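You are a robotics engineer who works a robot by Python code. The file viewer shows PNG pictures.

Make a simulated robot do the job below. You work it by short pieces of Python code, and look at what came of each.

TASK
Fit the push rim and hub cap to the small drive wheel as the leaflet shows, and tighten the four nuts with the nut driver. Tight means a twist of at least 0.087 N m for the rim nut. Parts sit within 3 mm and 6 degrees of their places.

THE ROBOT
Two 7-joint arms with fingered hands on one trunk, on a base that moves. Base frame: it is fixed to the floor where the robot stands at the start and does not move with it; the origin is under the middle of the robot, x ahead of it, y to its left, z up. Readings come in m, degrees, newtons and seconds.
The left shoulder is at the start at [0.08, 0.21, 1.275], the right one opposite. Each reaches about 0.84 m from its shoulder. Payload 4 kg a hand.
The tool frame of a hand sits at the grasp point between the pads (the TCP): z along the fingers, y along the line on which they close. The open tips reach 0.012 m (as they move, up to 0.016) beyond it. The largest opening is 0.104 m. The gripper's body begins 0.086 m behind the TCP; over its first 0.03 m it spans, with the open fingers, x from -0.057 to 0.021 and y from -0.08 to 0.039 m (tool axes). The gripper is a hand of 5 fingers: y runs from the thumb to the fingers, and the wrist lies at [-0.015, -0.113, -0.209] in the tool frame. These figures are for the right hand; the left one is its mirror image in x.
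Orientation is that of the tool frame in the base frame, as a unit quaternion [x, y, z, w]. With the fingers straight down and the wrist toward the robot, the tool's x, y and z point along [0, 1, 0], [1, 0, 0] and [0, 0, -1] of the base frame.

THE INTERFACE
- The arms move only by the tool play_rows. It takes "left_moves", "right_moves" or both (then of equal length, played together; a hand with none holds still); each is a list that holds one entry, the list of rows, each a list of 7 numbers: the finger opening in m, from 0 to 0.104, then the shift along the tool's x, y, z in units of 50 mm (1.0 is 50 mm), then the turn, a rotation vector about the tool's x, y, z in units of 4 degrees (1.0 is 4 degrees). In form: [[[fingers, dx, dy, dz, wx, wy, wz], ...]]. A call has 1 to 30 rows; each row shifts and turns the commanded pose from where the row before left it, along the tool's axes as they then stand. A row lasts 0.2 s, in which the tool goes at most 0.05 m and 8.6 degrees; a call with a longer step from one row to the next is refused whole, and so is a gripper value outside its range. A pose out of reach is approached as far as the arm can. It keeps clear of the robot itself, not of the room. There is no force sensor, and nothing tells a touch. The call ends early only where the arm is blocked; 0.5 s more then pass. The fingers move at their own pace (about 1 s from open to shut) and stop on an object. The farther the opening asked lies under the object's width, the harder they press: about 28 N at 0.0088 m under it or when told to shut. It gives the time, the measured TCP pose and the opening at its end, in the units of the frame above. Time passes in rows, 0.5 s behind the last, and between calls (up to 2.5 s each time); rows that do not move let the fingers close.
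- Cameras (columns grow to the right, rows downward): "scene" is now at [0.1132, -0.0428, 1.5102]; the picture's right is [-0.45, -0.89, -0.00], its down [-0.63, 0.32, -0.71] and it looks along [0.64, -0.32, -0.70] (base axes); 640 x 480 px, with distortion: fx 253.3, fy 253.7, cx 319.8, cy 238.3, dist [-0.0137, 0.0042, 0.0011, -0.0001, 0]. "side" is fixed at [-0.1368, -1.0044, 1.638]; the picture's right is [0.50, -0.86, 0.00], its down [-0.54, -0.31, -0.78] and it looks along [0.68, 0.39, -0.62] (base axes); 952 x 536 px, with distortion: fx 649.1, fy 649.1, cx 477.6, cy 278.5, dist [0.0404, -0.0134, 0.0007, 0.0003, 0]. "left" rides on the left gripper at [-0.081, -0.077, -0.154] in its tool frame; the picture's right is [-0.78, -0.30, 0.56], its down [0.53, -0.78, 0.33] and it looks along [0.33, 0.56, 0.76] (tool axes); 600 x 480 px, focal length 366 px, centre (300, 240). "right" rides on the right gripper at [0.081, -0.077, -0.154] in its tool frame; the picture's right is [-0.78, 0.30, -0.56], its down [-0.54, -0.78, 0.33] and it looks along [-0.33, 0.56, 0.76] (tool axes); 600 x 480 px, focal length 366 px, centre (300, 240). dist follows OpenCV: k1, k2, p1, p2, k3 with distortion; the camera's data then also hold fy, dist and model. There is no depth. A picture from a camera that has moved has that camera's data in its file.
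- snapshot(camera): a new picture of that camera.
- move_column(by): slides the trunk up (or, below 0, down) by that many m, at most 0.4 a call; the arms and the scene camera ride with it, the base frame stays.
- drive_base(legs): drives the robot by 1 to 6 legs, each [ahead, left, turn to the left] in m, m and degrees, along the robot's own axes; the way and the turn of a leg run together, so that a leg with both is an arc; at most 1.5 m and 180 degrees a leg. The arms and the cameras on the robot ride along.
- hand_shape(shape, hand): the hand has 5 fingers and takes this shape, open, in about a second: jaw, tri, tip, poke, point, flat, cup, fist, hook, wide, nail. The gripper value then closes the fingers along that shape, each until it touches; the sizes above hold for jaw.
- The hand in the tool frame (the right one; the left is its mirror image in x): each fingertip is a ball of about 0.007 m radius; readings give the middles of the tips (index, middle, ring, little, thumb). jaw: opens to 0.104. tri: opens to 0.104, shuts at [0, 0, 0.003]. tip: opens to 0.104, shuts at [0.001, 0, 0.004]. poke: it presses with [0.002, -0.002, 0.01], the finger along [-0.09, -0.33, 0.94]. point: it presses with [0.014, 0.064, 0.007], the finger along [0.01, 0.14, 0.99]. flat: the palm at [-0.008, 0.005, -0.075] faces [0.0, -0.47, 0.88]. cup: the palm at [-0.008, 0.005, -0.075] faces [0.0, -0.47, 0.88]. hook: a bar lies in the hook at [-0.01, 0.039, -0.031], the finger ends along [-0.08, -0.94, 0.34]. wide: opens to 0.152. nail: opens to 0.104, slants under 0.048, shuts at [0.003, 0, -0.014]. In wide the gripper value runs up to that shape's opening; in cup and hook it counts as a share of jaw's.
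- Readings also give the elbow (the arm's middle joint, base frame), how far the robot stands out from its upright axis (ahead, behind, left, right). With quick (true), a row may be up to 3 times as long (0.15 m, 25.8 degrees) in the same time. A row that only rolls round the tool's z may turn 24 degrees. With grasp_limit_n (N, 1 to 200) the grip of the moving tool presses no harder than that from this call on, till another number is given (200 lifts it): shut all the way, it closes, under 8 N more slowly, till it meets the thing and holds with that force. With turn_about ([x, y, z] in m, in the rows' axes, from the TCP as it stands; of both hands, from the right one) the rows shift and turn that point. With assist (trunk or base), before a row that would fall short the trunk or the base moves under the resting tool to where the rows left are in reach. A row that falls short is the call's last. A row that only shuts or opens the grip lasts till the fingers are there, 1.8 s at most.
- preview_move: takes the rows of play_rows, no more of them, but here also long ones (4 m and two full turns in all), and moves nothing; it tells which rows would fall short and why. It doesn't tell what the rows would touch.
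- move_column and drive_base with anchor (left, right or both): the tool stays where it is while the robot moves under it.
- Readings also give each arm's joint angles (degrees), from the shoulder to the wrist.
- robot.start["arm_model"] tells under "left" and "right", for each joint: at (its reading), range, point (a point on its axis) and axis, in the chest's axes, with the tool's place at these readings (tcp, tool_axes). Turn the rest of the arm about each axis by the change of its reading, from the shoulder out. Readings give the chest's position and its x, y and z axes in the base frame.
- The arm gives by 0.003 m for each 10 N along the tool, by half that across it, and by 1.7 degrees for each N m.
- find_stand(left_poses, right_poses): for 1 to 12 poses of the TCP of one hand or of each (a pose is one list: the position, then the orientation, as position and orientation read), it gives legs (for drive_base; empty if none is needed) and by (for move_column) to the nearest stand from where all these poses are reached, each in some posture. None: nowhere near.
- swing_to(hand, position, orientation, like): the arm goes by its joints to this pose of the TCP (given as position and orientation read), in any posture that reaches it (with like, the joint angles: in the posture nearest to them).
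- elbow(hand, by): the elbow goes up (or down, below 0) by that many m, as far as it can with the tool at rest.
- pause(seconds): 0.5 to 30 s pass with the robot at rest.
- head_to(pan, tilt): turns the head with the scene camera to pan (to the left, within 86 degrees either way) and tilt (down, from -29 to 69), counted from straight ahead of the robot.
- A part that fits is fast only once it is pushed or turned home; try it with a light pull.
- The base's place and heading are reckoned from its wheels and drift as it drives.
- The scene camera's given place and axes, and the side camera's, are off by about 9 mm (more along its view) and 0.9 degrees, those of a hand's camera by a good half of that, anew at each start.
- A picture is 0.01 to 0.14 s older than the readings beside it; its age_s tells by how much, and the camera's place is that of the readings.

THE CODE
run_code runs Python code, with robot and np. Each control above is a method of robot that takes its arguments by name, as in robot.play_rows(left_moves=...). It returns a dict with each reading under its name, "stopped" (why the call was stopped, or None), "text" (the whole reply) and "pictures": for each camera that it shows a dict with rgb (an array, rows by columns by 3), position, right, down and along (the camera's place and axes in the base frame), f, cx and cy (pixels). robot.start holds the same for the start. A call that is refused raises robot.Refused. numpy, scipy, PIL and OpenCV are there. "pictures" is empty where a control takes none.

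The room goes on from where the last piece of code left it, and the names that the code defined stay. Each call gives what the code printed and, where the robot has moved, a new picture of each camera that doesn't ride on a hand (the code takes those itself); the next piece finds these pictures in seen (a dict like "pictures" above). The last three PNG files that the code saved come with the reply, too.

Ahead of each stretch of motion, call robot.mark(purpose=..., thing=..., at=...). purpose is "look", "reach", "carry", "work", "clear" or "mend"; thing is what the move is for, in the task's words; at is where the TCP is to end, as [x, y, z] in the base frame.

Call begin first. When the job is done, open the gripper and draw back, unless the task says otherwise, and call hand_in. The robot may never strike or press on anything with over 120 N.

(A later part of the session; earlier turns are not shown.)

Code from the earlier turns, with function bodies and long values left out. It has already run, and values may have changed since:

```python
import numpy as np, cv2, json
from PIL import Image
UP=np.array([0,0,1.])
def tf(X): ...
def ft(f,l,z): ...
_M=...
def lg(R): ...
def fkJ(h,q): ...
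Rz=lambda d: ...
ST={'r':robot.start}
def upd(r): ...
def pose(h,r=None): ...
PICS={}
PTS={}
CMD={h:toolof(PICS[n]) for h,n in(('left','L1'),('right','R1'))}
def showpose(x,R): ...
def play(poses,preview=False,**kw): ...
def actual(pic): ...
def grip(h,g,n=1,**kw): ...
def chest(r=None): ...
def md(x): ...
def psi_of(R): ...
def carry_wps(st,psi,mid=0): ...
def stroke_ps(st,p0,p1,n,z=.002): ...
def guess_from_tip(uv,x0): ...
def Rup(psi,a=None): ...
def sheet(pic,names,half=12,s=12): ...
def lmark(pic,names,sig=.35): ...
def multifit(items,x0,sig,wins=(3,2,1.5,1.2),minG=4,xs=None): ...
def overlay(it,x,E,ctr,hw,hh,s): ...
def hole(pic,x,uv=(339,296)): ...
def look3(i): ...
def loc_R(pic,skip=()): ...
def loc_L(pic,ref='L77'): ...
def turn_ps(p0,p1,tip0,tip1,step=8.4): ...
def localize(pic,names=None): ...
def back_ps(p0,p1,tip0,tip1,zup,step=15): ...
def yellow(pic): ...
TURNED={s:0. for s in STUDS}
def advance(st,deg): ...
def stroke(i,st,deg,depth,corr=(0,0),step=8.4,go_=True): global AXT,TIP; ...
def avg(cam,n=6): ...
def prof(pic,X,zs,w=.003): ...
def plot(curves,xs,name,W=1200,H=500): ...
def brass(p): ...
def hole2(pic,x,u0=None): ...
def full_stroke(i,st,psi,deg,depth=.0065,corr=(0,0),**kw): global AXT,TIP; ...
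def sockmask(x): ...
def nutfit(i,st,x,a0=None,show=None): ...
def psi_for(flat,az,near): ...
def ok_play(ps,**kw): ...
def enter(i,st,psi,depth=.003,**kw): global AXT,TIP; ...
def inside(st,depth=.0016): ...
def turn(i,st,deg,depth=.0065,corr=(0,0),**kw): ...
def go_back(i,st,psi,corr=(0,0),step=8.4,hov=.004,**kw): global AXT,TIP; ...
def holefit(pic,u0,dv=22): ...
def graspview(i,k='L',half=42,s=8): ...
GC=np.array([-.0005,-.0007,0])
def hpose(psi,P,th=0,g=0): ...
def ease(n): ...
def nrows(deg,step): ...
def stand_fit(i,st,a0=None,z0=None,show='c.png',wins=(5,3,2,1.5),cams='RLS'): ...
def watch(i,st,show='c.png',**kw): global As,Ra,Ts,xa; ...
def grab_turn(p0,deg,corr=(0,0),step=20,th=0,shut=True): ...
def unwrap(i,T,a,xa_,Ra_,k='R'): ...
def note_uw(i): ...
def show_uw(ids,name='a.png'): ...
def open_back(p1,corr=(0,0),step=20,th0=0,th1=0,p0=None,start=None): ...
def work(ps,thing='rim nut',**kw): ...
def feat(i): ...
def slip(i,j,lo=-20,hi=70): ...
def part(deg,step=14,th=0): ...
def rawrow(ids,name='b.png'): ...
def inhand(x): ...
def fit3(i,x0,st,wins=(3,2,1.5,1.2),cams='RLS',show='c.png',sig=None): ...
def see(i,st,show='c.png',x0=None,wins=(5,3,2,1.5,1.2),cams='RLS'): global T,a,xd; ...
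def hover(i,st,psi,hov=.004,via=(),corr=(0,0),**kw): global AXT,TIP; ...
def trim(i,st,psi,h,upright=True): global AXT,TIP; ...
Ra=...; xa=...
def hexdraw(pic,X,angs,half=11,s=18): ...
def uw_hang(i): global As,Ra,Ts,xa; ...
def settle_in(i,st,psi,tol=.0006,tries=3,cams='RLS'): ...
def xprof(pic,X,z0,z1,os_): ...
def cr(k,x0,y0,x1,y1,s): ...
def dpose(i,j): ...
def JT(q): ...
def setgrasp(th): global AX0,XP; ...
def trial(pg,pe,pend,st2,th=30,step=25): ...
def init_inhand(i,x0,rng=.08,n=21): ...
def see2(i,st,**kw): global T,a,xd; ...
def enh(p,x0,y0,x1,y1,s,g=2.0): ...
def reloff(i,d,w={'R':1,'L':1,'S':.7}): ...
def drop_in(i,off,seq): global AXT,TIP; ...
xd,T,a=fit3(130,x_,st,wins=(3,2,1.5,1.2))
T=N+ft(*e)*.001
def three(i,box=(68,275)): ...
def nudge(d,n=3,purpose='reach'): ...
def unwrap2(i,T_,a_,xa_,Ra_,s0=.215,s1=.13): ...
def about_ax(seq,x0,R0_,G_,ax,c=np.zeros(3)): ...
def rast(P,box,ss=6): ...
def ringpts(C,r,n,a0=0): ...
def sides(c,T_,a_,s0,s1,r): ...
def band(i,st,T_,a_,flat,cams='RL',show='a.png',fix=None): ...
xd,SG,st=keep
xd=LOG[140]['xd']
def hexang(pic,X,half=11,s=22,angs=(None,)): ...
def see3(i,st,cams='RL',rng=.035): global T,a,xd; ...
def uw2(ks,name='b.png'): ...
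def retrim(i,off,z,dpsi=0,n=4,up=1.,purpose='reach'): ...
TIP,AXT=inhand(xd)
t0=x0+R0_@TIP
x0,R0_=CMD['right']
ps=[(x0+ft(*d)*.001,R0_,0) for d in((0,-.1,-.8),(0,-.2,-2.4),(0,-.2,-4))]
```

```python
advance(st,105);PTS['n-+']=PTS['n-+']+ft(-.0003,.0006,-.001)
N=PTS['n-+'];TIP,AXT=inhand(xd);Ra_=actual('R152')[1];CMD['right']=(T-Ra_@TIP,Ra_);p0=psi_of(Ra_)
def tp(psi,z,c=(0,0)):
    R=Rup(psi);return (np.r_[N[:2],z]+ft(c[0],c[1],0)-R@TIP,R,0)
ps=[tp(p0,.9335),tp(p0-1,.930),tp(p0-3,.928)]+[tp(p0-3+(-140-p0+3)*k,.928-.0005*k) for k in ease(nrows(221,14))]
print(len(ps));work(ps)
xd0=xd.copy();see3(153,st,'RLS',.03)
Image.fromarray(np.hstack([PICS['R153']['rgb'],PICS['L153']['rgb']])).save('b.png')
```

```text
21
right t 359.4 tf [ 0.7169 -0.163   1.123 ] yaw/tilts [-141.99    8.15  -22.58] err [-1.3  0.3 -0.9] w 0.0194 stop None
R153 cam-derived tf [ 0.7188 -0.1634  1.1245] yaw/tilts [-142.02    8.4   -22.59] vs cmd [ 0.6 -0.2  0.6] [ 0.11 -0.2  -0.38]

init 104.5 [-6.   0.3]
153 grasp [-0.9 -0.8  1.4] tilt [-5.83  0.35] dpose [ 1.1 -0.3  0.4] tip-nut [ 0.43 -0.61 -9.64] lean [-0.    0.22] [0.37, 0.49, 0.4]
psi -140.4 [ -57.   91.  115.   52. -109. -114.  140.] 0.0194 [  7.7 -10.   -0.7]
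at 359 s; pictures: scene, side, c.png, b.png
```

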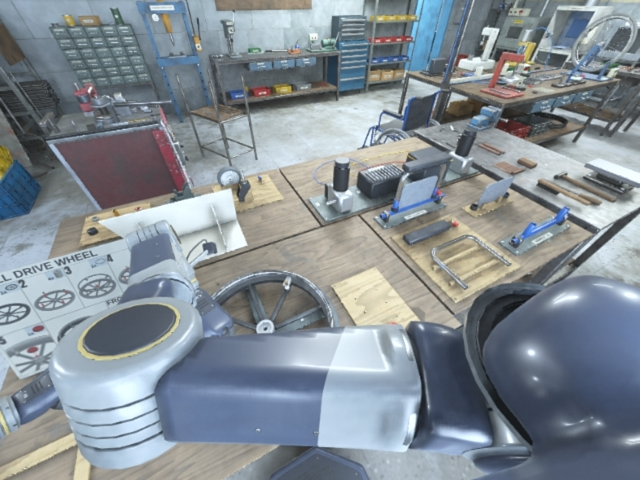

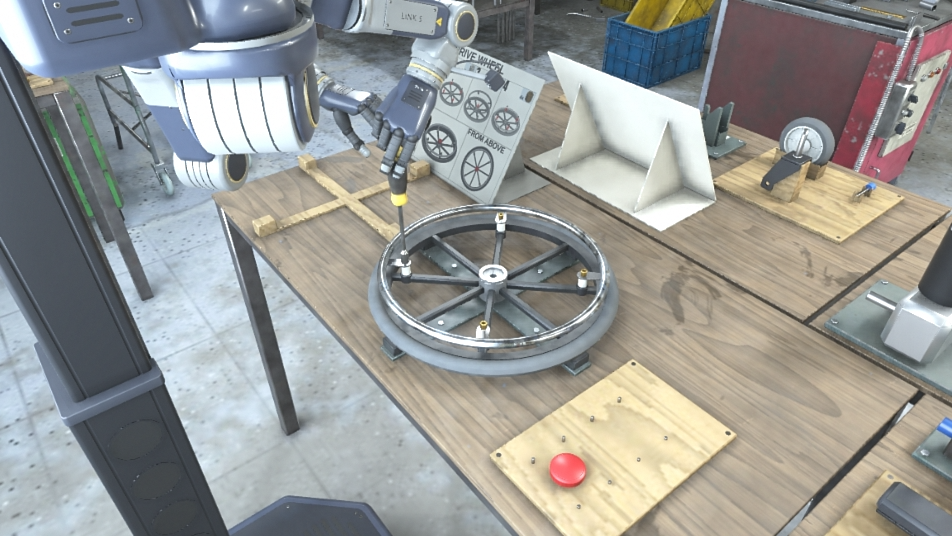

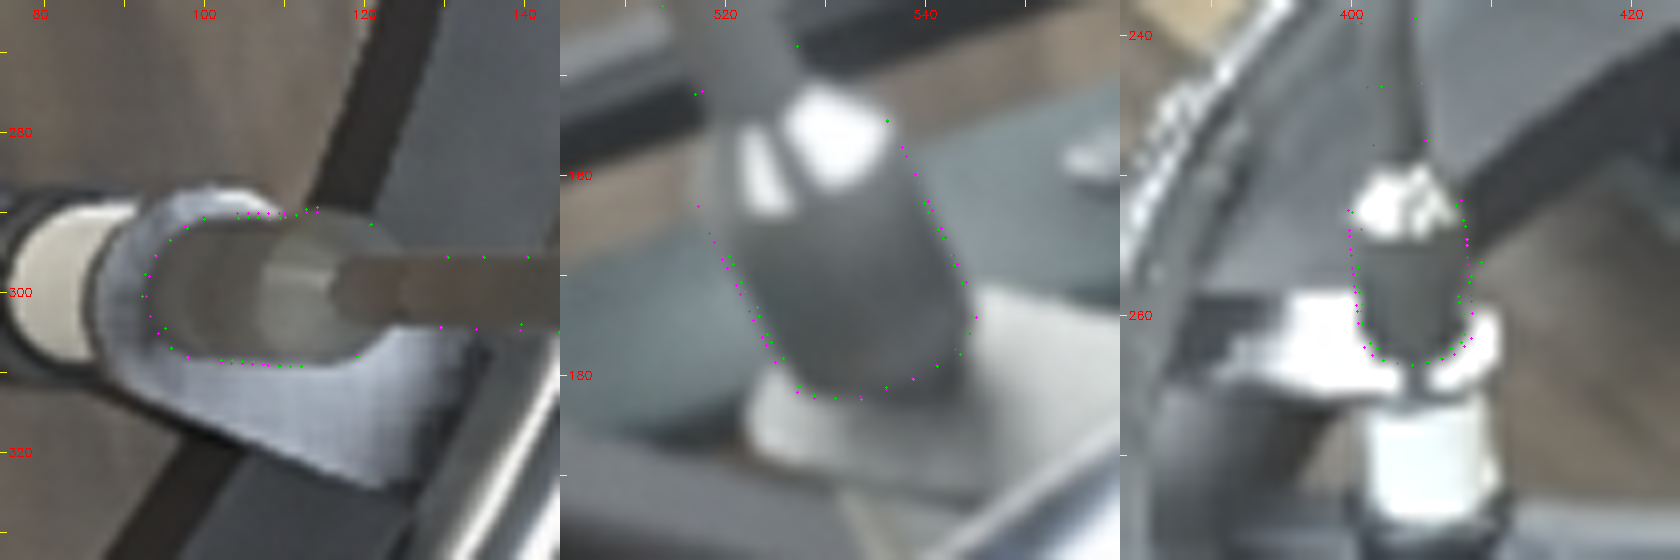

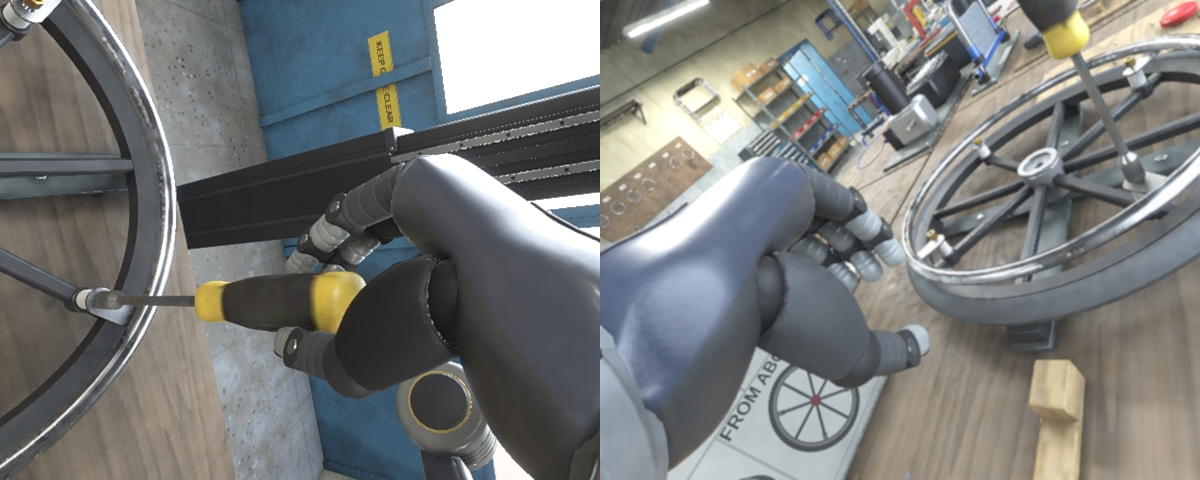

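```python
advance(st,222)
robot.mark(purpose='work',thing='rim nut',at=CMD['right'][0].tolist())
grip('right',.05)
PTS['n-+'][:2]+=ft(.0002,-.0004,0)[:2]
As=np.array([0,0,1.]);Ts=np.r_[PTS['n-+'][:2],.9265];SG=.197
watch(154,st)
CMD['right']=(xa,Ra)
for p1 in (200,215,230):
    ps=open_back(p1,(0,0),th0=24,th1=0)[1:];print(p1,len(ps),play({'right':ps},True)[:300])
```

```text
right t 361.1 tf [ 0.7172 -0.1627  1.1234] yaw/tilts [-141.71    8.45  -22.5 ] err [-0.9  0.5 -0.5] w 0.0493 stop None
R154 cam-derived tf [ 0.7183 -0.1625  1.1228] yaw/tilts [-141.77    8.49  -22.65] vs cmd [ 0.2  0.8 -1.1] [ 0.22 -0.23 -0.12]

154 foot [0.3 0.3 1.2] z 927.7 lean [-0.15 -0.34] dpose [1.2 0.1 0.8] [0.67, 0.51, 0.41] handle in tool [ 0.7  0.9 -1.6]
200 19 right hand would fall short: row 6, 7, 8, 9, 10, 11, 12, 13, 14, 15, 16, 17, 18 (row 6: the arm would meet the robot's body; short by 0.0 m and 22.0 degrees; another posture of the arm reaches the last pose; with assist the robot looks for a place from which the rows are in reach)
right fingertips a
215 20 right hand would fall short: row 6, 7, 8, 9, 10, 11, 12, 13, 14, 15, 16, 17, 18 (row 6: the arm would meet the robot's body; short by 0.0 m and 21.0 degrees; another posture of the arm reaches the last pose; with assist the robot looks for a place from which the rows are in reach)
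right fingertips a
230 21 right hand would fall short: row 6, 7, 8, 9, 10, 11, 12, 13, 14, 15, 16, 17, 18 (row 6: the arm would meet the robot's body; short by 0.0 m and 19.0 degrees; another posture of the arm reaches the last pose; with assist the robot looks for a place from which the rows are in reach)
right fingertips a
at 361 s; pictures: scene, side, c.png
```

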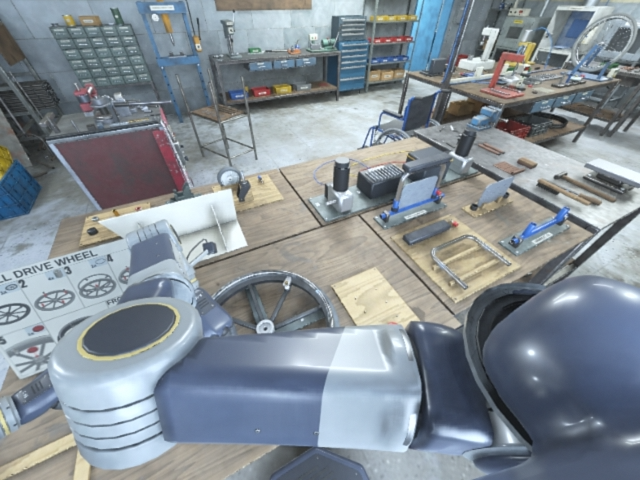

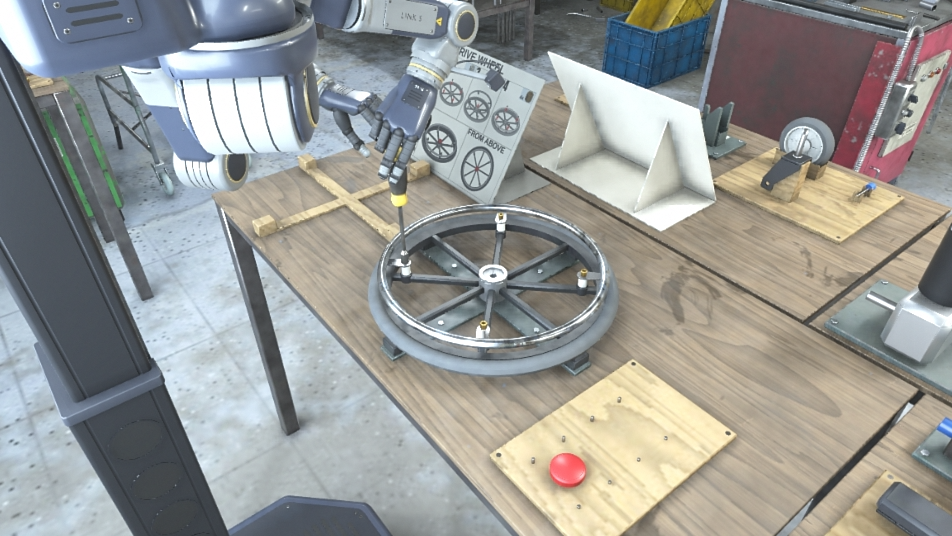

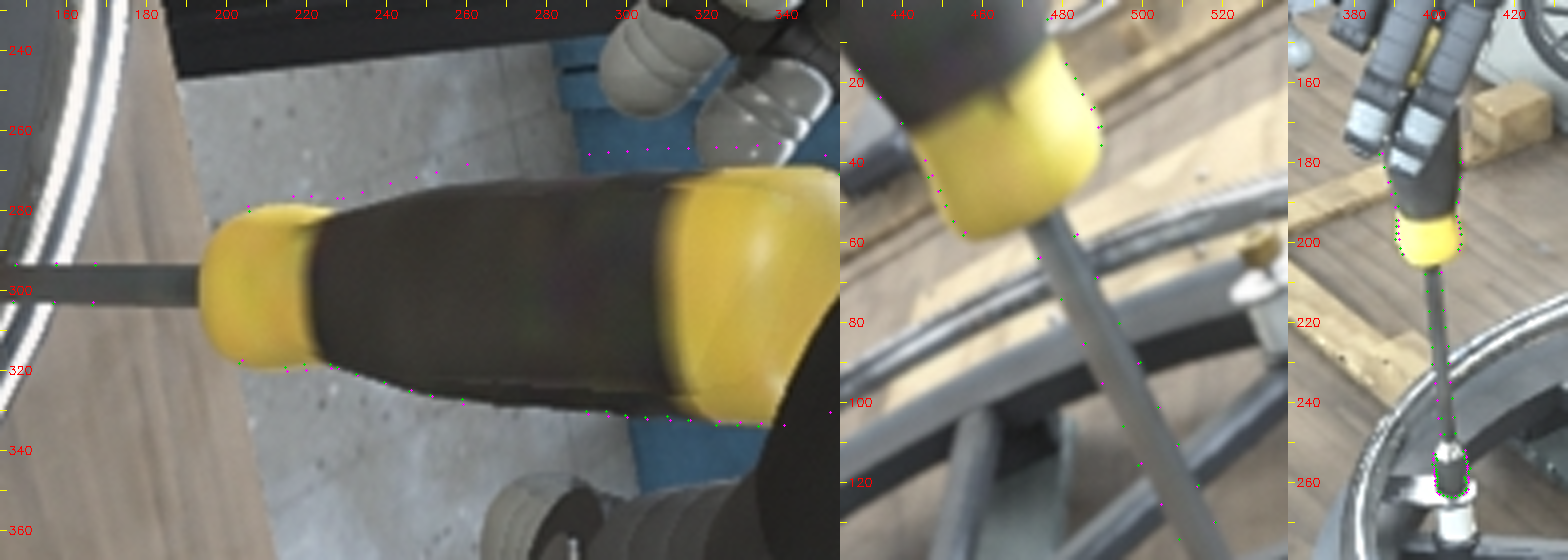

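```python
def back_path(p1,thf,step=20,g=.052,corr=(0,0)):
    x0,R0_=CMD['right'];p0=psi_of(R0_)
    if abs(p0-PSI_NOW)>180: p0+=360*np.sign(PSI_NOW-p0)
    P0=x0+R0_@GC;tg=Ts+UP*SG+ft(corr[0],corr[1],0)
    return [hpose(p0+(p1-p0)*k,P0+(tg-P0)*min(1,2*k),thf(p0+(p1-p0)*k),g) for k in ease(nrows(p1-p0,step))]
PSI_NOW=-140
def pvw(ps,full=False):
    t=play({'right':ps},True).split('\n')[0];return t if full else t[:200]
for name,thf in (('24',lambda p:24),('late0',lambda p:np.interp(p,[60,200],[24,0])),('mid0',lambda p:np.interp(p,[0,120],[24,0])),('early0',lambda p:np.interp(p,[-140,-80],[24,0])),('15',lambda p:np.interp(p,[-140,-80],[24,15])),('35',lambda p:np.interp(p,[-140,-80,60,200],[24,35,35,0]))):
    for step in (20,13):
        ps=back_path(200,thf,step);print(name,step,len(ps),pvw(ps))
```

```text
24 20 19 right hand would fall short: row 6, 7, 8, 9, 10, 11, 12, 13, 14, 15, 16 (row 6: the arm would meet the robot's body; short by 0.0 m and 14.0 degrees; another posture of the arm reaches the last pose; 
24 13 28 right hand would fall short: row 8, 9, 10, 11, 12, 13, 14, 15, 16, 17, 18, 19, 20, 21, 22, 23, 24 (row 8: the arm would meet the other arm; short by 0.0 m and 3.0 degrees; another posture of the arm r
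late0 20 19 right hand would fall short: row 6, 7, 8, 9, 10, 11, 12, 13, 14, 15, 16, 17, 18 (row 6: the arm would meet the robot's body; short by 0.0 m and 14.0 degrees; another posture of the arm reaches the las
late0 13 28 right hand would fall short: row 8, 9, 10, 11, 12, 13, 14, 15, 16, 17, 18, 19, 20, 21, 22, 23, 24, 25, 26, 27 (row 8: the arm would meet the other arm; short by 0.0 m and 3.0 degrees; another posture 
mid0 20 19 right hand would fall short: row 6, 7, 8, 9, 10, 11, 12, 13, 14, 15, 16, 17, 18 (row 6: the arm would meet the robot's body; short by 0.0 m and 14.0 degrees; another posture of the arm reaches the las
mid0 13 28 right hand would fall short: row 8, 9, 10, 11, 12, 13, 14, 15, 16, 17, 18, 19, 20, 21, 22, 23, 24, 25, 26, 27 (row 8: the arm would meet the other arm; short by 0.0 m and 3.0 degrees; another posture 
early0 20 19 right hand would fall short: row 4, 5, 6, 7, 8, 9, 10, 11, 12, 13, 14, 15, 16, 17, 18 (row 4: the arm would meet the other arm; short by 0.0 m and 11.0 degrees; another posture of the arm reaches the 
early0 13 28 right hand would fall short: row 6, 7, 8, 9, 10, 11, 12, 13, 14, 15, 16, 17, 18, 19, 20, 21, 22, 23, 24, 25, 26, 27 (row 6: the arm would meet the other arm; short by 0.0 m and 16.0 degrees; another p
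15 20 19 right hand would fall short: row 5, 6, 7, 8, 9, 10, 11, 12, 13, 14, 15, 16, 17 (row 5: the arm would meet the other arm; short by 0.0 m and 8.0 degrees; another posture of the arm reaches the last pos
15 13 28 right hand would fall short: row 7, 8, 9, 10, 11, 12, 13, 14, 15, 16, 17, 18, 19, 20, 21, 22, 23, 24, 25 (row 7: the arm would meet the other arm; short by 0.0 m and 6.0 degrees; another posture of th
35 20 19 right hand would fall short: row 7, 8, 9, 10, 11, 12, 13, 14, 15, 16, 17, 18 (row 7: the arm would meet the other arm; short by 0.001 m and 16.0 degrees; another posture of the arm reaches the last po
35 13 28 right hand would fall short: row 10, 11, 12, 13, 14, 15, 16, 17, 18, 19, 20, 21, 22, 23, 24, 25, 26, 27 (row 10: the arm would meet the other arm; short by 0.001 m and 13.0 degrees; another posture of
at 361 s; pictures: scene, side
```

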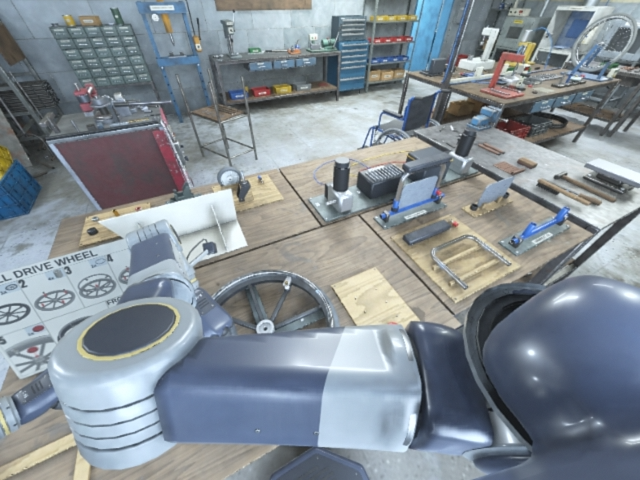

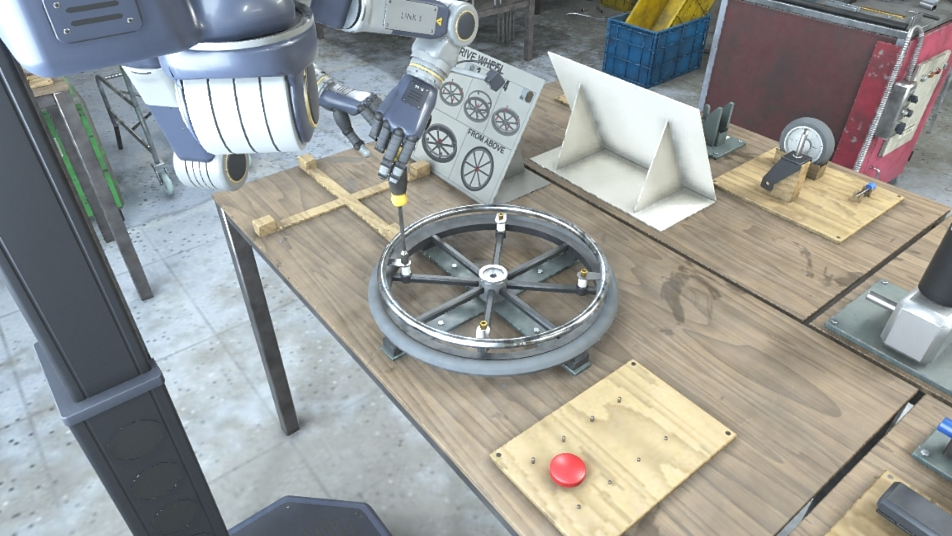

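```python
print(tf(np.array(ST['r']['right_elbow'])),tf(np.array(ST['r']['left_elbow'])),tf(np.array(ST['r']['chest position'])))
for i in (127,128,135,142,143,152): print(i,np.round(tf(np.array(PICS[f'R{i}']['read']['right_elbow'])),3))
for th in (24,32,40):
  for step in (8,5):
    ps=back_path(-140+step*27,lambda p:np.interp(p,[-140,-100],[24,th]),step);print(th,step,len(ps),pvw(ps))
```

```text
[ 0.5621 -0.1679  1.4246] [0.49   0.0423 1.1231] [ 0.34   -0.2166  1.408 ]
127 [ 0.58  -0.369  1.159]
128 [ 0.622 -0.442  1.19 ]
135 [ 0.653 -0.487  1.223]
142 [ 0.547 -0.511  1.145]
143 [ 0.54  -0.491  1.138]
152 [ 0.558 -0.494  1.146]
24 8 29 right hand would fall short: row 13, 14, 15, 16, 17, 18, 19, 20, 21, 22, 23, 24, 25, 26, 27, 28, 29 (row 13: the arm would meet the robot's body; short by 0.0 m and 7.0 degrees; another posture of the
24 5 29 right hand would fall short: row 20, 21, 22, 23, 24, 25, 26, 27, 28 (row 20: the arm would meet the robot's body; short by 0.0 m and 5.0 degrees; another posture of the arm reaches the last pose; with
32 8 29 right hand would fall short: row 14, 15, 16, 17, 18, 19, 20, 21, 22, 23, 24, 25, 26, 27, 28, 29 (row 14: the arm would meet the other arm; short by 0.0 m and 3.0 degrees; another posture of the arm re
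32 5 29 right hand would fall short: row 22, 23, 24, 25, 26, 27, 28 (row 22: the arm would meet the other arm; short by 0.0 m and 4.0 degrees; another posture of the arm reaches the last pose; with assist the
40 8 29 right hand would fall short: row 5, 6, 14, 15, 16, 17, 18, 19, 20, 21, 22, 23, 24, 25, 26, 27, 28, 29 (row 5: joint 3, 6 at its end (1 is at the shoulder); short by 0.002 m and 3.0 degrees; another po
40 5 29 right hand would fall short: row 8, 25, 26, 27, 28 (row 8: joint 3, 6 at its end (1 is at the shoulder); short by 0.002 m and 5.0 degrees; another posture of the arm reaches the last pose; with assist
at 361 s; pictures: scene, side
```

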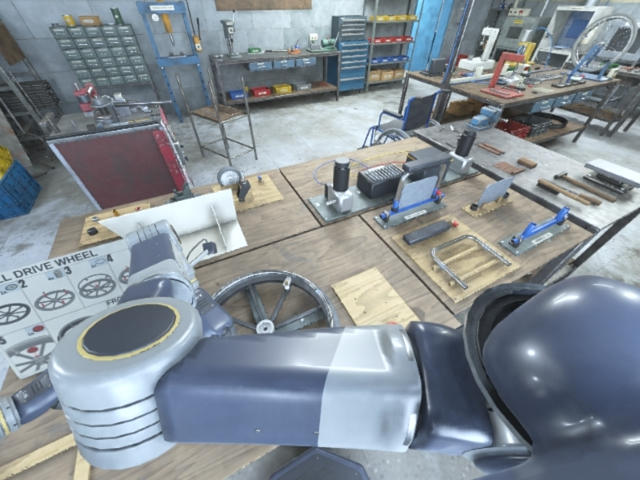

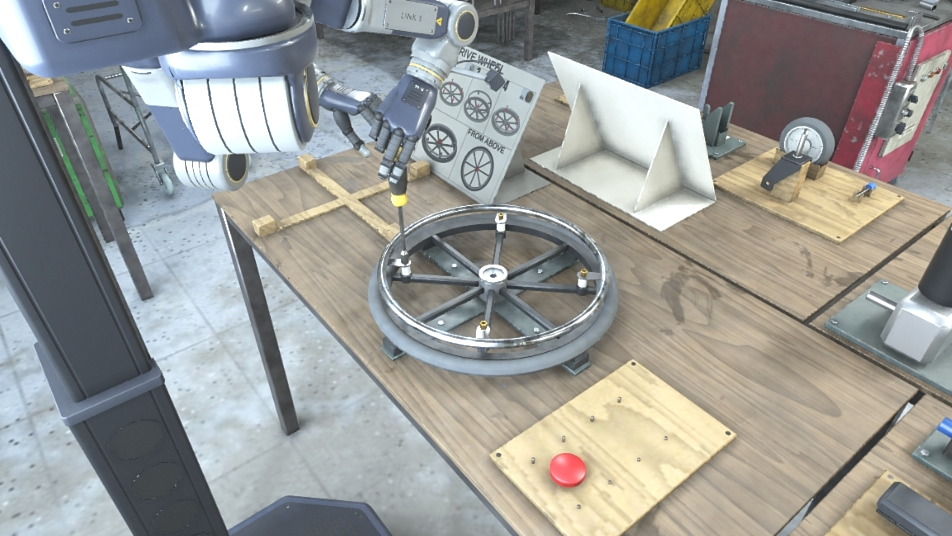

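```python
def nullscan(x,R,q0,h='right'):
    c,Rc=chest();p=Rc.T@(x-c);B=Rc.T@R;rg=_M[h]['rg'];out=[]
    def proj_(q):
        for _ in range(25):
            xx,BB,J,_p=fkJ(h,q);e=np.r_[p-xx,lg(B@BB.T)]
            if np.linalg.norm(e)<1e-6: break
            dq=np.linalg.pinv(J)@e;q=q+np.degrees(dq*min(1,.3/np.abs(dq).max()))
        return q
    q0=proj_(np.array(q0,float))
    for sg in(-1,1):
        q=q0.copy();nv=None;L=[]
        for k in range(60):
            J=fkJ(h,q)[2];n=np.linalg.svd(J)[2][-1]
            if nv is None: n=n*np.sign(n[2])*sg
            elif n@nv<0: n=-n
            nv=n;q=proj_(q+n*5)
            if (q<rg[:,0]).any() or (q>rg[:,1]).any(): break
            L.append((q.copy(),tf(c+Rc@fkJ(h,q)[3][3])))
        out.append(L)
    return q0,tf(c+Rc@fkJ(h,q0)[3][3]),out
q=np.array(ST['r']['right_joint angles'])
for psi,th in ((-140,24),(-120,24),(-100,24),(-85,24),(-70,24)):
    x_,R_,_=hpose(psi,Ts+UP*SG,th);q,el,o=nullscan(x_,R_,q);print(psi,th,np.round(q),np.round(el,2),[(np.round(L[-1][0]).tolist(),np.round(L[-1][1],2).tolist(),round(min(l[1][2] for l in L),2)) if L else None for L in o])
```

```text
-140 24 [ -56.   91.  114.   51. -109. -115.  140.] [ 0.57 -0.17  1.42] [None, ([-47.0, 102.0, 145.0, 51.0, -136.0, -103.0, 147.0], [0.61, -0.2, 1.48], np.float64(1.43))]
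-120 24 [ -59.   89.  112.   45. -117. -115.  126.] [ 0.56 -0.16  1.41] [None, ([-50.0, 100.0, 146.0, 45.0, -147.0, -105.0, 136.0], [0.6, -0.19, 1.47], np.float64(1.42))]
-100 24 [ -64.   88.  109.   44. -124. -112.  111.] [ 0.53 -0.15  1.4 ] [([-65.0, 85.0, 102.0, 44.0, -118.0, -115.0, 109.0], [0.53, -0.15, 1.39], np.float64(1.39)), ([-55.0, 99.0, 146.0, 44.0, -158.0, -103.0, 123.0], [0.58, -0.18, 1.47], np.float64(1.41))]
-85 24 [ -69.   87.  106.   47. -129. -108.   99.] [ 0.51 -0.14  1.4 ] [([-70.0, 80.0, 90.0, 47.0, -113.0, -114.0, 95.0], [0.5, -0.14, 1.35], np.float64(1.35)), ([-60.0, 100.0, 144.0, 47.0, -163.0, -99.0, 112.0], [0.55, -0.17, 1.47], np.float64(1.41))]
-70 24 [ -75.   87.  105.   52. -133. -100.   87.] [ 0.48 -0.13  1.4 ] [([-75.0, 71.0, 72.0, 52.0, -102.0, -114.0, 79.0], [0.47, -0.15, 1.3], np.float64(1.3)), ([-67.0, 100.0, 137.0, 52.0, -163.0, -92.0, 100.0], [0.52, -0.15, 1.47], np.float64(1.4))]
at 361 s; pictures: none, as the robot has not moved
```

```python
for th in (24,10,0,-10):
    q=np.array([-75.,87,105,52,-133,-100,87])
    for psi in (-70,-55,-40,-20):
        x_,R_,_=hpose(psi,Ts+UP*SG,th);q,el,o=nullscan(x_,R_,q);lo=min(o[0]+[(q,el)],key=lambda l:l[1][2]);print(psi,th,np.round(q),np.round(el,2),'lowest',np.round(lo[0]),np.round(lo[1],2),'end',np.round(o[0][-1][1],2) if o[0] else None)
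```

```text
-70 24 [ -75.   87.  105.   52. -133. -100.   87.] [ 0.48 -0.13  1.4 ] lowest [ -75.   71.   72.   52. -103. -114.   79.] [ 0.47 -0.15  1.31] end [ 0.47 -0.15  1.31]
-55 24 [ -82.   87.  104.   59. -136.  -91.   75.] [ 0.44 -0.13  1.4 ] lowest [ -78.   62.   56.   59.  -91. -114.   65.] [ 0.46 -0.17  1.26] end [ 0.46 -0.17  1.26]
-40 24 [ -89.   87.  104.   67. -137.  -80.   64.] [ 0.4  -0.12  1.4 ] lowest [ -78.   53.   42.   67.  -80. -114.   53.] [ 0.45 -0.2   1.21] end [ 0.45 -0.2   1.21]
-20 24 [ -98.   88.  106.   79. -136.  -63.   48.] [ 0.36 -0.13  1.4 ] lowest [ -72.   41.   21.   79.  -63. -114.   40.] [ 0.47 -0.25  1.17] end [ 0.47 -0.25  1.17]
-70 10 [ -86.   88.  103.   67. -130.  -87.   91.] [ 0.42 -0.12  1.4 ] lowest [ -81.   60.   57.   67.  -87. -114.   82.] [ 0.44 -0.17  1.25] end [ 0.44 -0.17  1.25]
-55 10 [ -92.   88.  103.   74. -131.  -77.   78.] [ 0.39 -0.13  1.4 ] lowest [ -80.   51.   43.   74.  -76. -115.   69.] [ 0.44 -0.2   1.21] end [ 0.44 -0.2   1.21]
-40 10 [ -97.   89.  104.   82. -130.  -65.   65.] [ 0.36 -0.13  1.41] lowest [ -77.   43.   31.   82.  -65. -115.   59.] [ 0.45 -0.24  1.18] end [ 0.45 -0.24  1.18]
-20 10 [-102.   92.  108.   92. -127.  -48.   45.] [ 0.34 -0.14  1.43] lowest [ -64.   33.    9.   92.  -48. -115.   48.] [ 0.48 -0.29  1.15] end [ 0.48 -0.29  1.15]
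-70 0 [ -93.   87.  101.   76. -127.  -79.   95.] [ 0.38 -0.13  1.4 ] lowest [ -83.   52.   48.   76.  -79. -114.   86.] [ 0.43 -0.2   1.21] end [ 0.43 -0.2   1.21]
-55 0 [ -98.   88.  102.   84. -126.  -67.   81.] [ 0.36 -0.13  1.4 ] lowest [ -80.   43.   36.   84.  -68. -114.   75.] [ 0.44 -0.23  1.18] end [ 0.44 -0.23  1.18]
-40 0 [-102.   90.  105.   91. -124.  -55.   66.] [ 0.34 -0.14  1.41] lowest [ -73.   35.   21.   91.  -56. -115.   66.] [ 0.46 -0.27  1.15] end [ 0.46 -0.27  1.15]
-20 0 [-104.   96.  111.  100. -117.  -36.   40.] [ 0.33 -0.14  1.45] lowest [-107.   84.  101.  100. -102.  -48.   34.] [ 0.31 -0.14  1.38] end [ 0.31 -0.14  1.38]
-70 -10 [-100.   85.  101.   84. -125.  -71.  100.] [ 0.34 -0.13  1.38] lowest [ -84.   43.   40.   84.  -71. -114.   94.] [ 0.43 -0.23  1.18] end [ 0.43 -0.23  1.18]
-55 -10 [-105.   86.  103.   92. -122.  -58.   84.] [ 0.32 -0.14  1.39] lowest [ -77.   34.   25.   92.  -59. -114.   84.] [ 0.44 -0.27  1.15] end [ 0.44 -0.27  1.15]
-40 -10 [-107.   90.  107.   99. -116.  -44.   66.] [ 0.31 -0.14  1.41] lowest [-107.   90.  107.   99. -116.  -44.   66.] [ 0.31 -0.14  1.41] end None
-20 -10 [-102.  102.  118.  108. -102.  -22.   28.] [ 0.34 -0.14  1.48] lowest [-107.   92.  110.  108.  -92.  -32.   26.] [ 0.31 -0.14  1.43] end [ 0.31 -0.14  1.43]
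at 361 s; pictures: none, as the robot has not moved
```

```python
ps=back_path(-60,lambda p:24,16);print(pvw(ps))
work(ps)
e0=tf(np.array(ST['r']['right_elbow']));print(e0,ST['r']['right_joint angles'])
r=upd(robot.elbow(hand='right',by=-.15));print(r['text'][:200]);print(tf(np.array(r['right_elbow'])),r['right_joint angles'],showpose(*pose('right')))
PSI_NOW=-60
for name,thf in (('24',lambda p:24),('late0',lambda p:np.interp(p,[60,200],[24,0])),('mid0',lambda p:np.interp(p,[0,120],[24,0])),('early0',lambda p:np.interp(p,[-60,20],[24,0]))):
    ps=back_path(200,thf,20);print(name,len(ps),pvw(ps))
```

```text
every row is in reach
right t 362.9 tf [ 0.7201 -0.1635  1.1247] yaw/tilts [-61.46   8.33 -23.07] err [-1.4 -0.7  0. ] w 0.0512 stop None
[ 0.4488 -0.1309  1.3987] [-80.0, 87.9, 106.3, 56.4, -136.9, -94.1, 79.4]
t: 364.3
left_position: [0.765, -0.2373, 1.048]
left_orientation: [0.966, 0.057, 0.014, 0.252]
left_width: 0.0351
left_shape: jaw
left_fingertips: [[-0.0062, 0.0255, 0.0035], [0.0109, 0.024, 0.0036], 
[ 0.4525 -0.1612  1.2803] [-78.5, 66.9, 65.3, 56.4, -98.7, -112.8, 69.5] tf [ 0.7203 -0.1637  1.1242] yaw/tilts [-61.44   8.23 -23.11]
24 15 every row is in reach
late0 15 every row is in reach
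mid0 15 every row is in reach
early0 15 every row is in reach
at 364 s; pictures: scene, side
```

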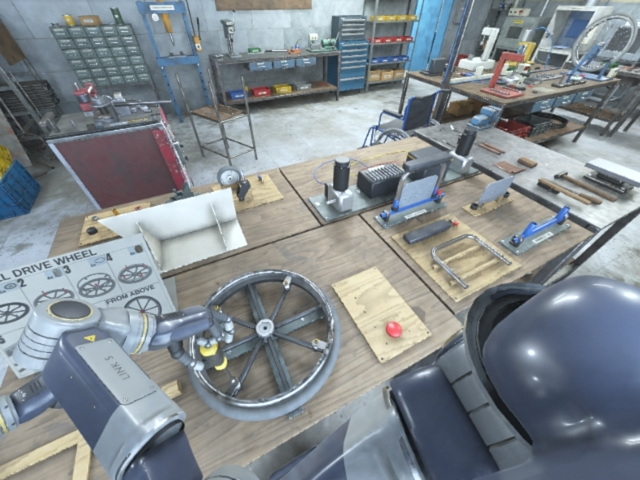

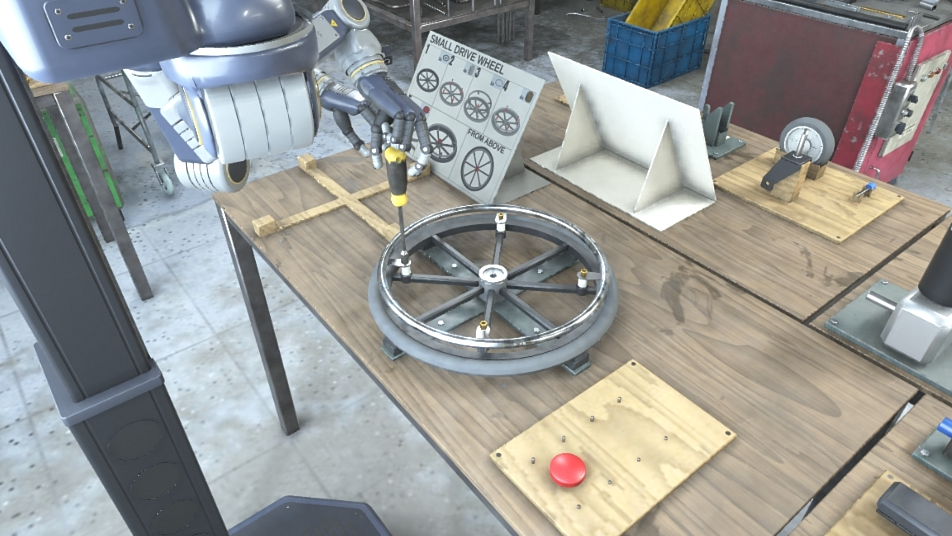

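```python
def cyc(p1,p0,p2,thf=lambda p:np.interp(p,[-60,40],[24,0])):
    Pg=Ts+UP*SG;A=np.linspace(PSI_NOW,p1,10)[1:];B=np.linspace(p1,p0,11)[1:];Cc=np.linspace(p0,p2,9)[1:]
    return [hpose(p,Pg,thf(p),.052) for p in A]+[hpose(p,Pg,0,.052) for p in np.r_[B,Cc]]
for p1,p0,p2 in ((200,-60,130),(200,-80,90),(220,-60,90),(220,-80,50),(235,-60,60),(200,-95,60)):
    try: print(p1,p0,p2,pvw(cyc(p1,p0,p2)))
    except Exception as ex: print(p1,p0,ex)
```

```text
200 -60 130 every row is in reach
200 -80 90 every row is in reach
220 -60 90 every row is in reach
220 -80 50 every row is in reach
235 -60 60 every row is in reach
200 -95 60 every row is in reach
at 364 s; pictures: scene, side
```

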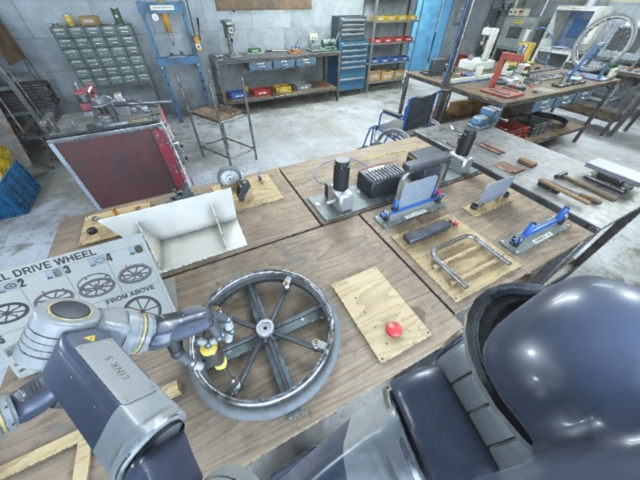

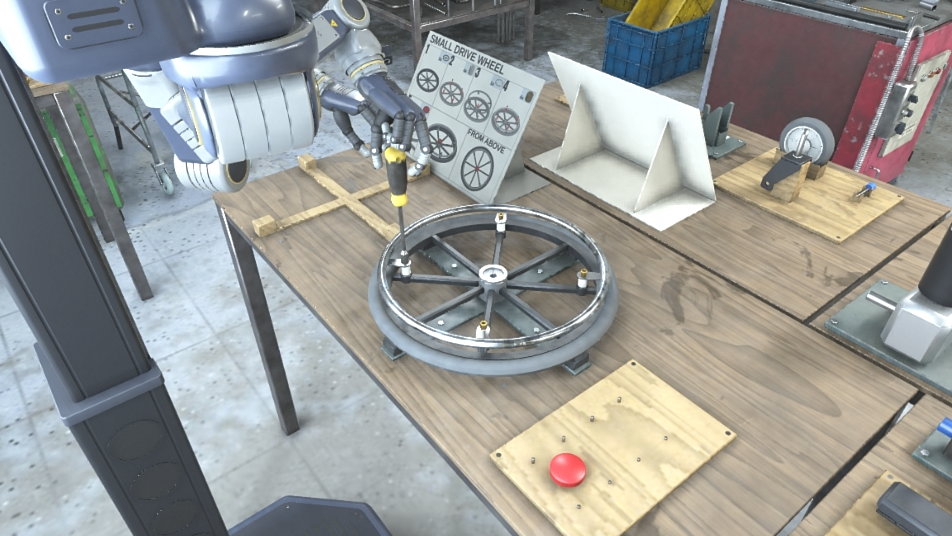

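```python
ps=back_path(220,lambda p:np.interp(p,[-60,40],[24,0]),19);work(ps);PSI_NOW=220
watch(155,st);print(ST['r']['right_joint angles'],tf(np.array(ST['r']['right_elbow'])))
```

```text
right t 368.8 tf [ 0.7178 -0.1637  1.1245] yaw/tilts [-139.8   -0.3    0.2] err [-2.1 -0.1 -0.2] w 0.0512 stop None
R155 cam-derived tf [ 0.7185 -0.1641  1.1231] yaw/tilts [-139.87   -0.25    0.11] vs cmd [-1.4 -0.5 -1.6] [-0.25  0.12  0.14]
n-- [1.5 1.2] 
R155 loc [ 0.5 -1.1  0.3] [-0.02 -0.01  0.02] cost 1.0 1
155 foot [ 0.1 -0.4  0.1] z 927.8 lean [-0.13  0.18] dpose [-0.1  0.1  0.2] [0.47, 0.48, 0.4] handle in tool [-1.4 -1.4 -1.3]
[-16.1, 81.9, -92.1, 53.4, 103.8, -115.5, -146.9] [ 0.7084 -0.3641  1.366 ]
at 369 s; pictures: scene, side, c.png
```

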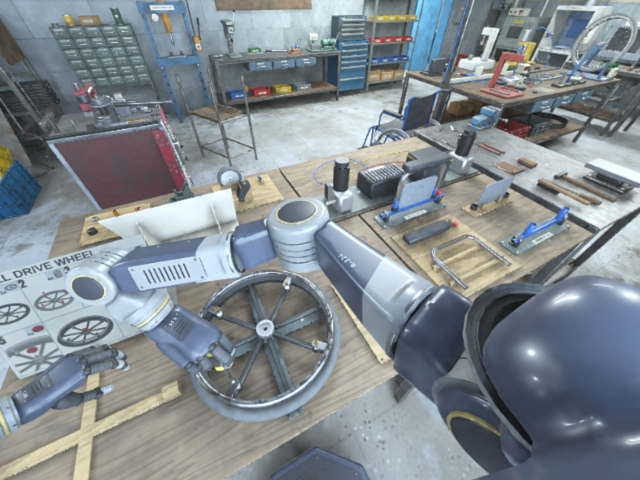

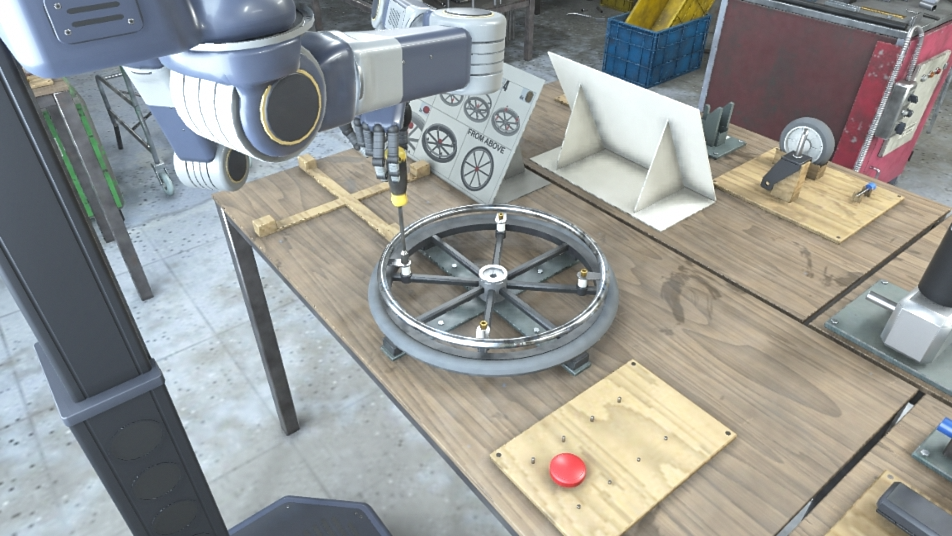

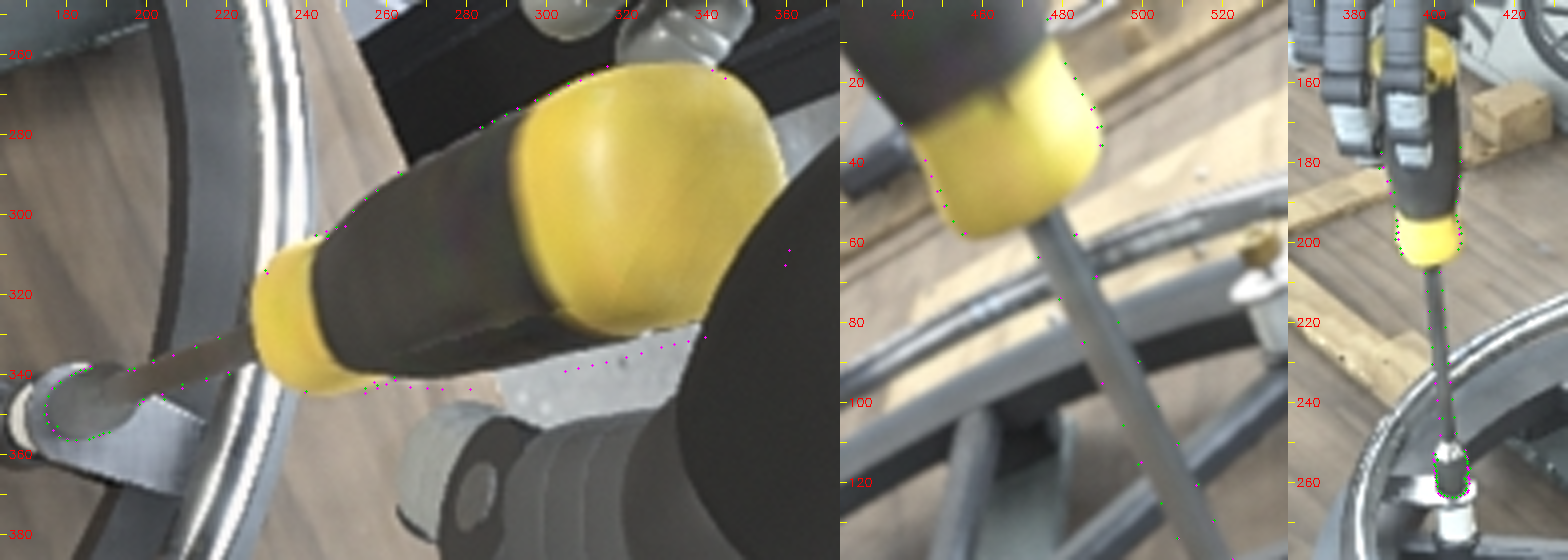

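```python
work(grab_turn(220,300,step=19),grasp_limit_n=12);advance(st,295);PSI_NOW=-80
watch(156,st);note_uw(155) if False else None
print(TURNED,ST['r']['right_joint angles'],tf(np.array(ST['r']['right_elbow'])),ST['r']['right_width'],np.array(ST['r']['right_fingertips'])[[0,1,4],0]*1e3)
CMD['right']=(xa,Ra);ps=[(xa,Ra,.05)]+back_path(220,lambda p:0,19);print(pvw(ps))
```

```text
right t 374.1 tf [ 0.7199 -0.1631  1.1258] yaw/tilts [-79.83   0.14  -0.08] err [-0.6  1.1  1. ] w 0.0244 stop None
R156 cam-derived tf [ 0.7197 -0.1623  1.1252] yaw/tilts [-79.87   0.18  -0.14] vs cmd [-0.8  1.9  0.4] [0.15 0.17 0.13]
n+- [0.8 0. ] hub [0.2 0.6] 
R156 loc [ 0.5 -0.2 -0.3] [ 0.01 -0.01  0.02] cost 1.0 2
156 foot [ 0.1 -0.  -0.5] z 927.3 lean [0.42 0.08] dpose [ 0.1 -0.6  0.2] [0.43, 0.45, 0.46] handle in tool [1.  0.2 0.7]
{'stud++': 0.0, 'stud+-': 1596.0, 'stud--': 0.0, 'stud-+': 622.0} [-22.0, 95.2, -113.3, 71.2, 96.6, -106.2, 169.8] [ 0.7026 -0.3362  1.4463] 0.0244 [ 9.1 -8.5  0.2]
every row is in reach
at 374 s; pictures: scene, side, c.png
```

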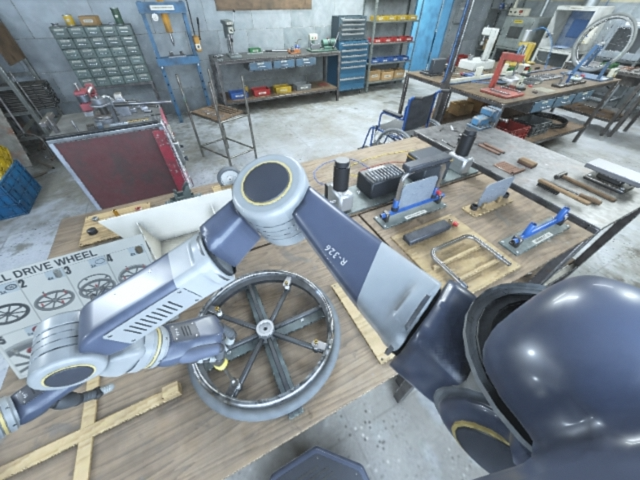

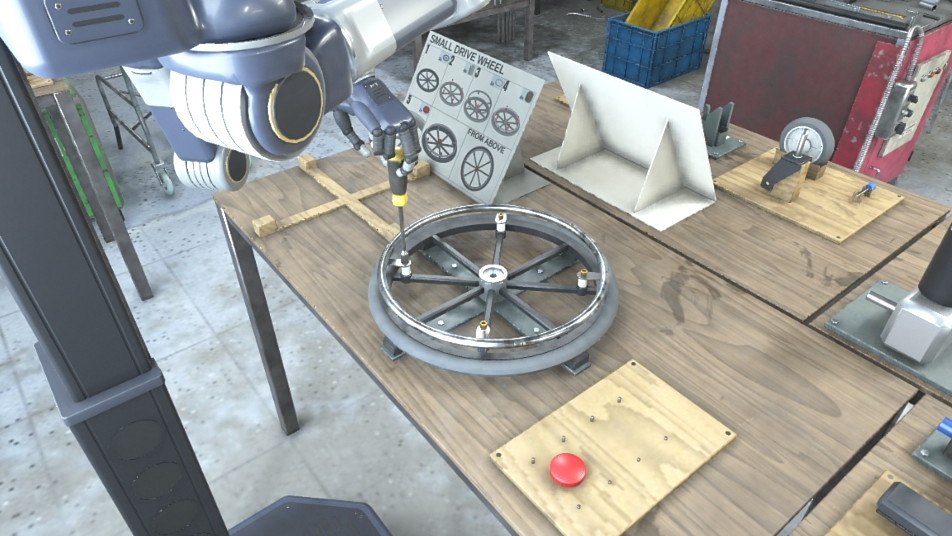

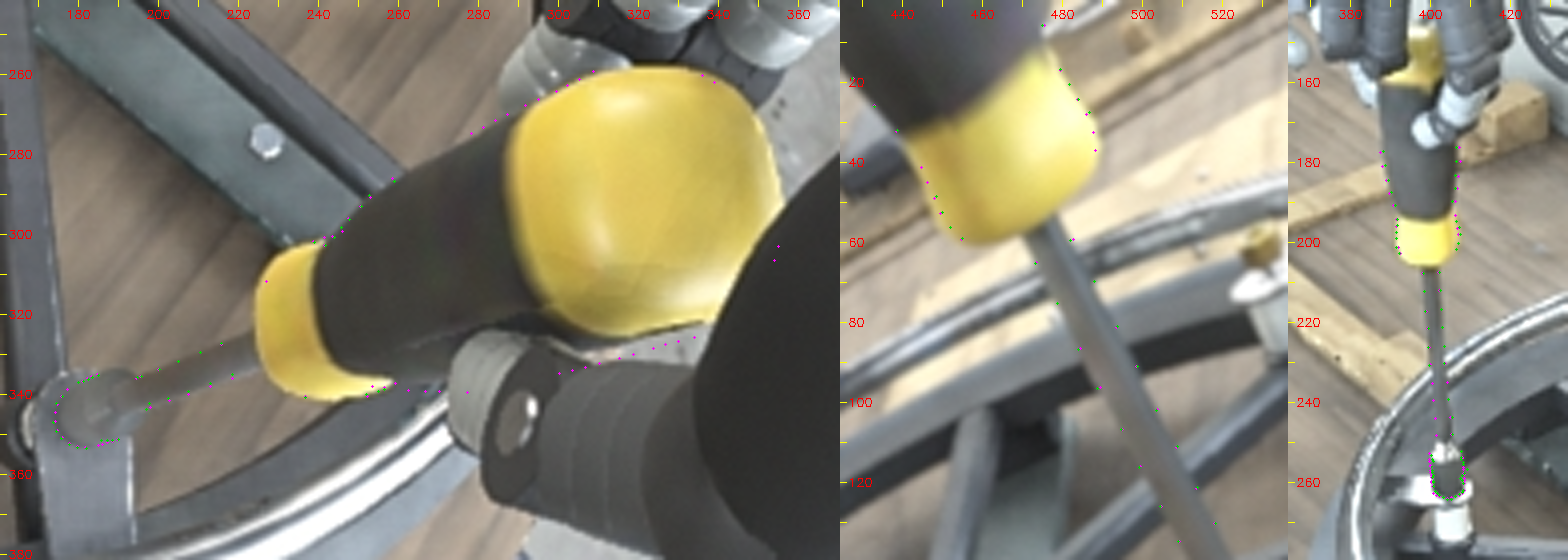

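```python
def cycle(i,p1,deg,corr=(0,0),lim=12):
    global PSI_NOW
    CMD['right']=(xa,Ra);Ts[2]=max(.9254,Ts[2]-.0004)
    work([(xa,Ra,.05)]+back_path(p1,lambda p:0,19,corr=corr));PSI_NOW=p1
    watch(i,st,show=None);note_uw(i)
    assert np.degrees(np.hypot(*As[:2]))<2.5 and np.linalg.norm(Ra.T@(Ts+As*SG-xa))<.007
    work(grab_turn(p1,deg,step=19),grasp_limit_n=lim);advance(st,deg-5);PSI_NOW=p1-deg
    watch(i+1,st);note_uw(i+1);show_uw([i,i+1])
    print(TURNED[st],np.round(ST['r']['right_joint angles']),np.round(tf(np.array(ST['r']['right_elbow'])),2),ST['r']['right_width'],np.array(ST['r']['right_fingertips'])[[0,1,4],0]*1e3)
cycle(157,220,300)
```

```text
right t 380.4 tf [ 0.7208 -0.1645  1.1249] yaw/tilts [-141.93    0.11   -0.03] err [ 1.2 -0.5  1. ] w 0.0511 stop None
R157 cam-derived tf [ 0.7201 -0.1653  1.1245] yaw/tilts [-142.11   -0.08   -0.  ] vs cmd [ 0.5 -1.4  0.6] [-0.05  0.07 -2.11]
n-- [ 2.2 -0.7] 
R157 loc [ 1.4 -0.5 -0.5] [-0.   -0.03  0.02] cost 1.5 1
157 foot [ 0.2 -0.5  0.8] z 927.7 lean [-0.12  0.13] dpose [-0.5  0.2  0. ] [0.59, 0.49, 0.41] handle in tool [-2.5  0.  -0.7]
right t 385.8 tf [ 0.7178 -0.1636  1.1249] yaw/tilts [-79.94  -0.09   0.33] err [-2.8  0.7  0.2] w 0.024 stop None
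R158 cam-derived tf [ 0.7181 -0.1626  1.1249] yaw/tilts [-79.91  -0.14   0.32] vs cmd [-2.6  1.7  0.2] [-0.08 -0.33  0.09]
n+- [-0.2  0.4] hub [-0.8  0.8] 
R158 loc [-0.1 -0.5  0.2] [-0.01  0.01  0.01] cost 0.7 2
158 foot [ 0.2  0.2 -0.2] z 927.5 lean [ 0.05 -0.02] dpose [ 0.2 -0.7  0.1] [0.55, 0.49, 0.4] handle in tool [ 1.9 -0.5  0.7]
917.0 [ -23.   98. -117.   72.  101. -104.  170.] [ 0.7  -0.33  1.46] 0.024 [ 8.7 -8.2  0.4]
at 386 s; pictures: scene, side, c.png, a.png
```

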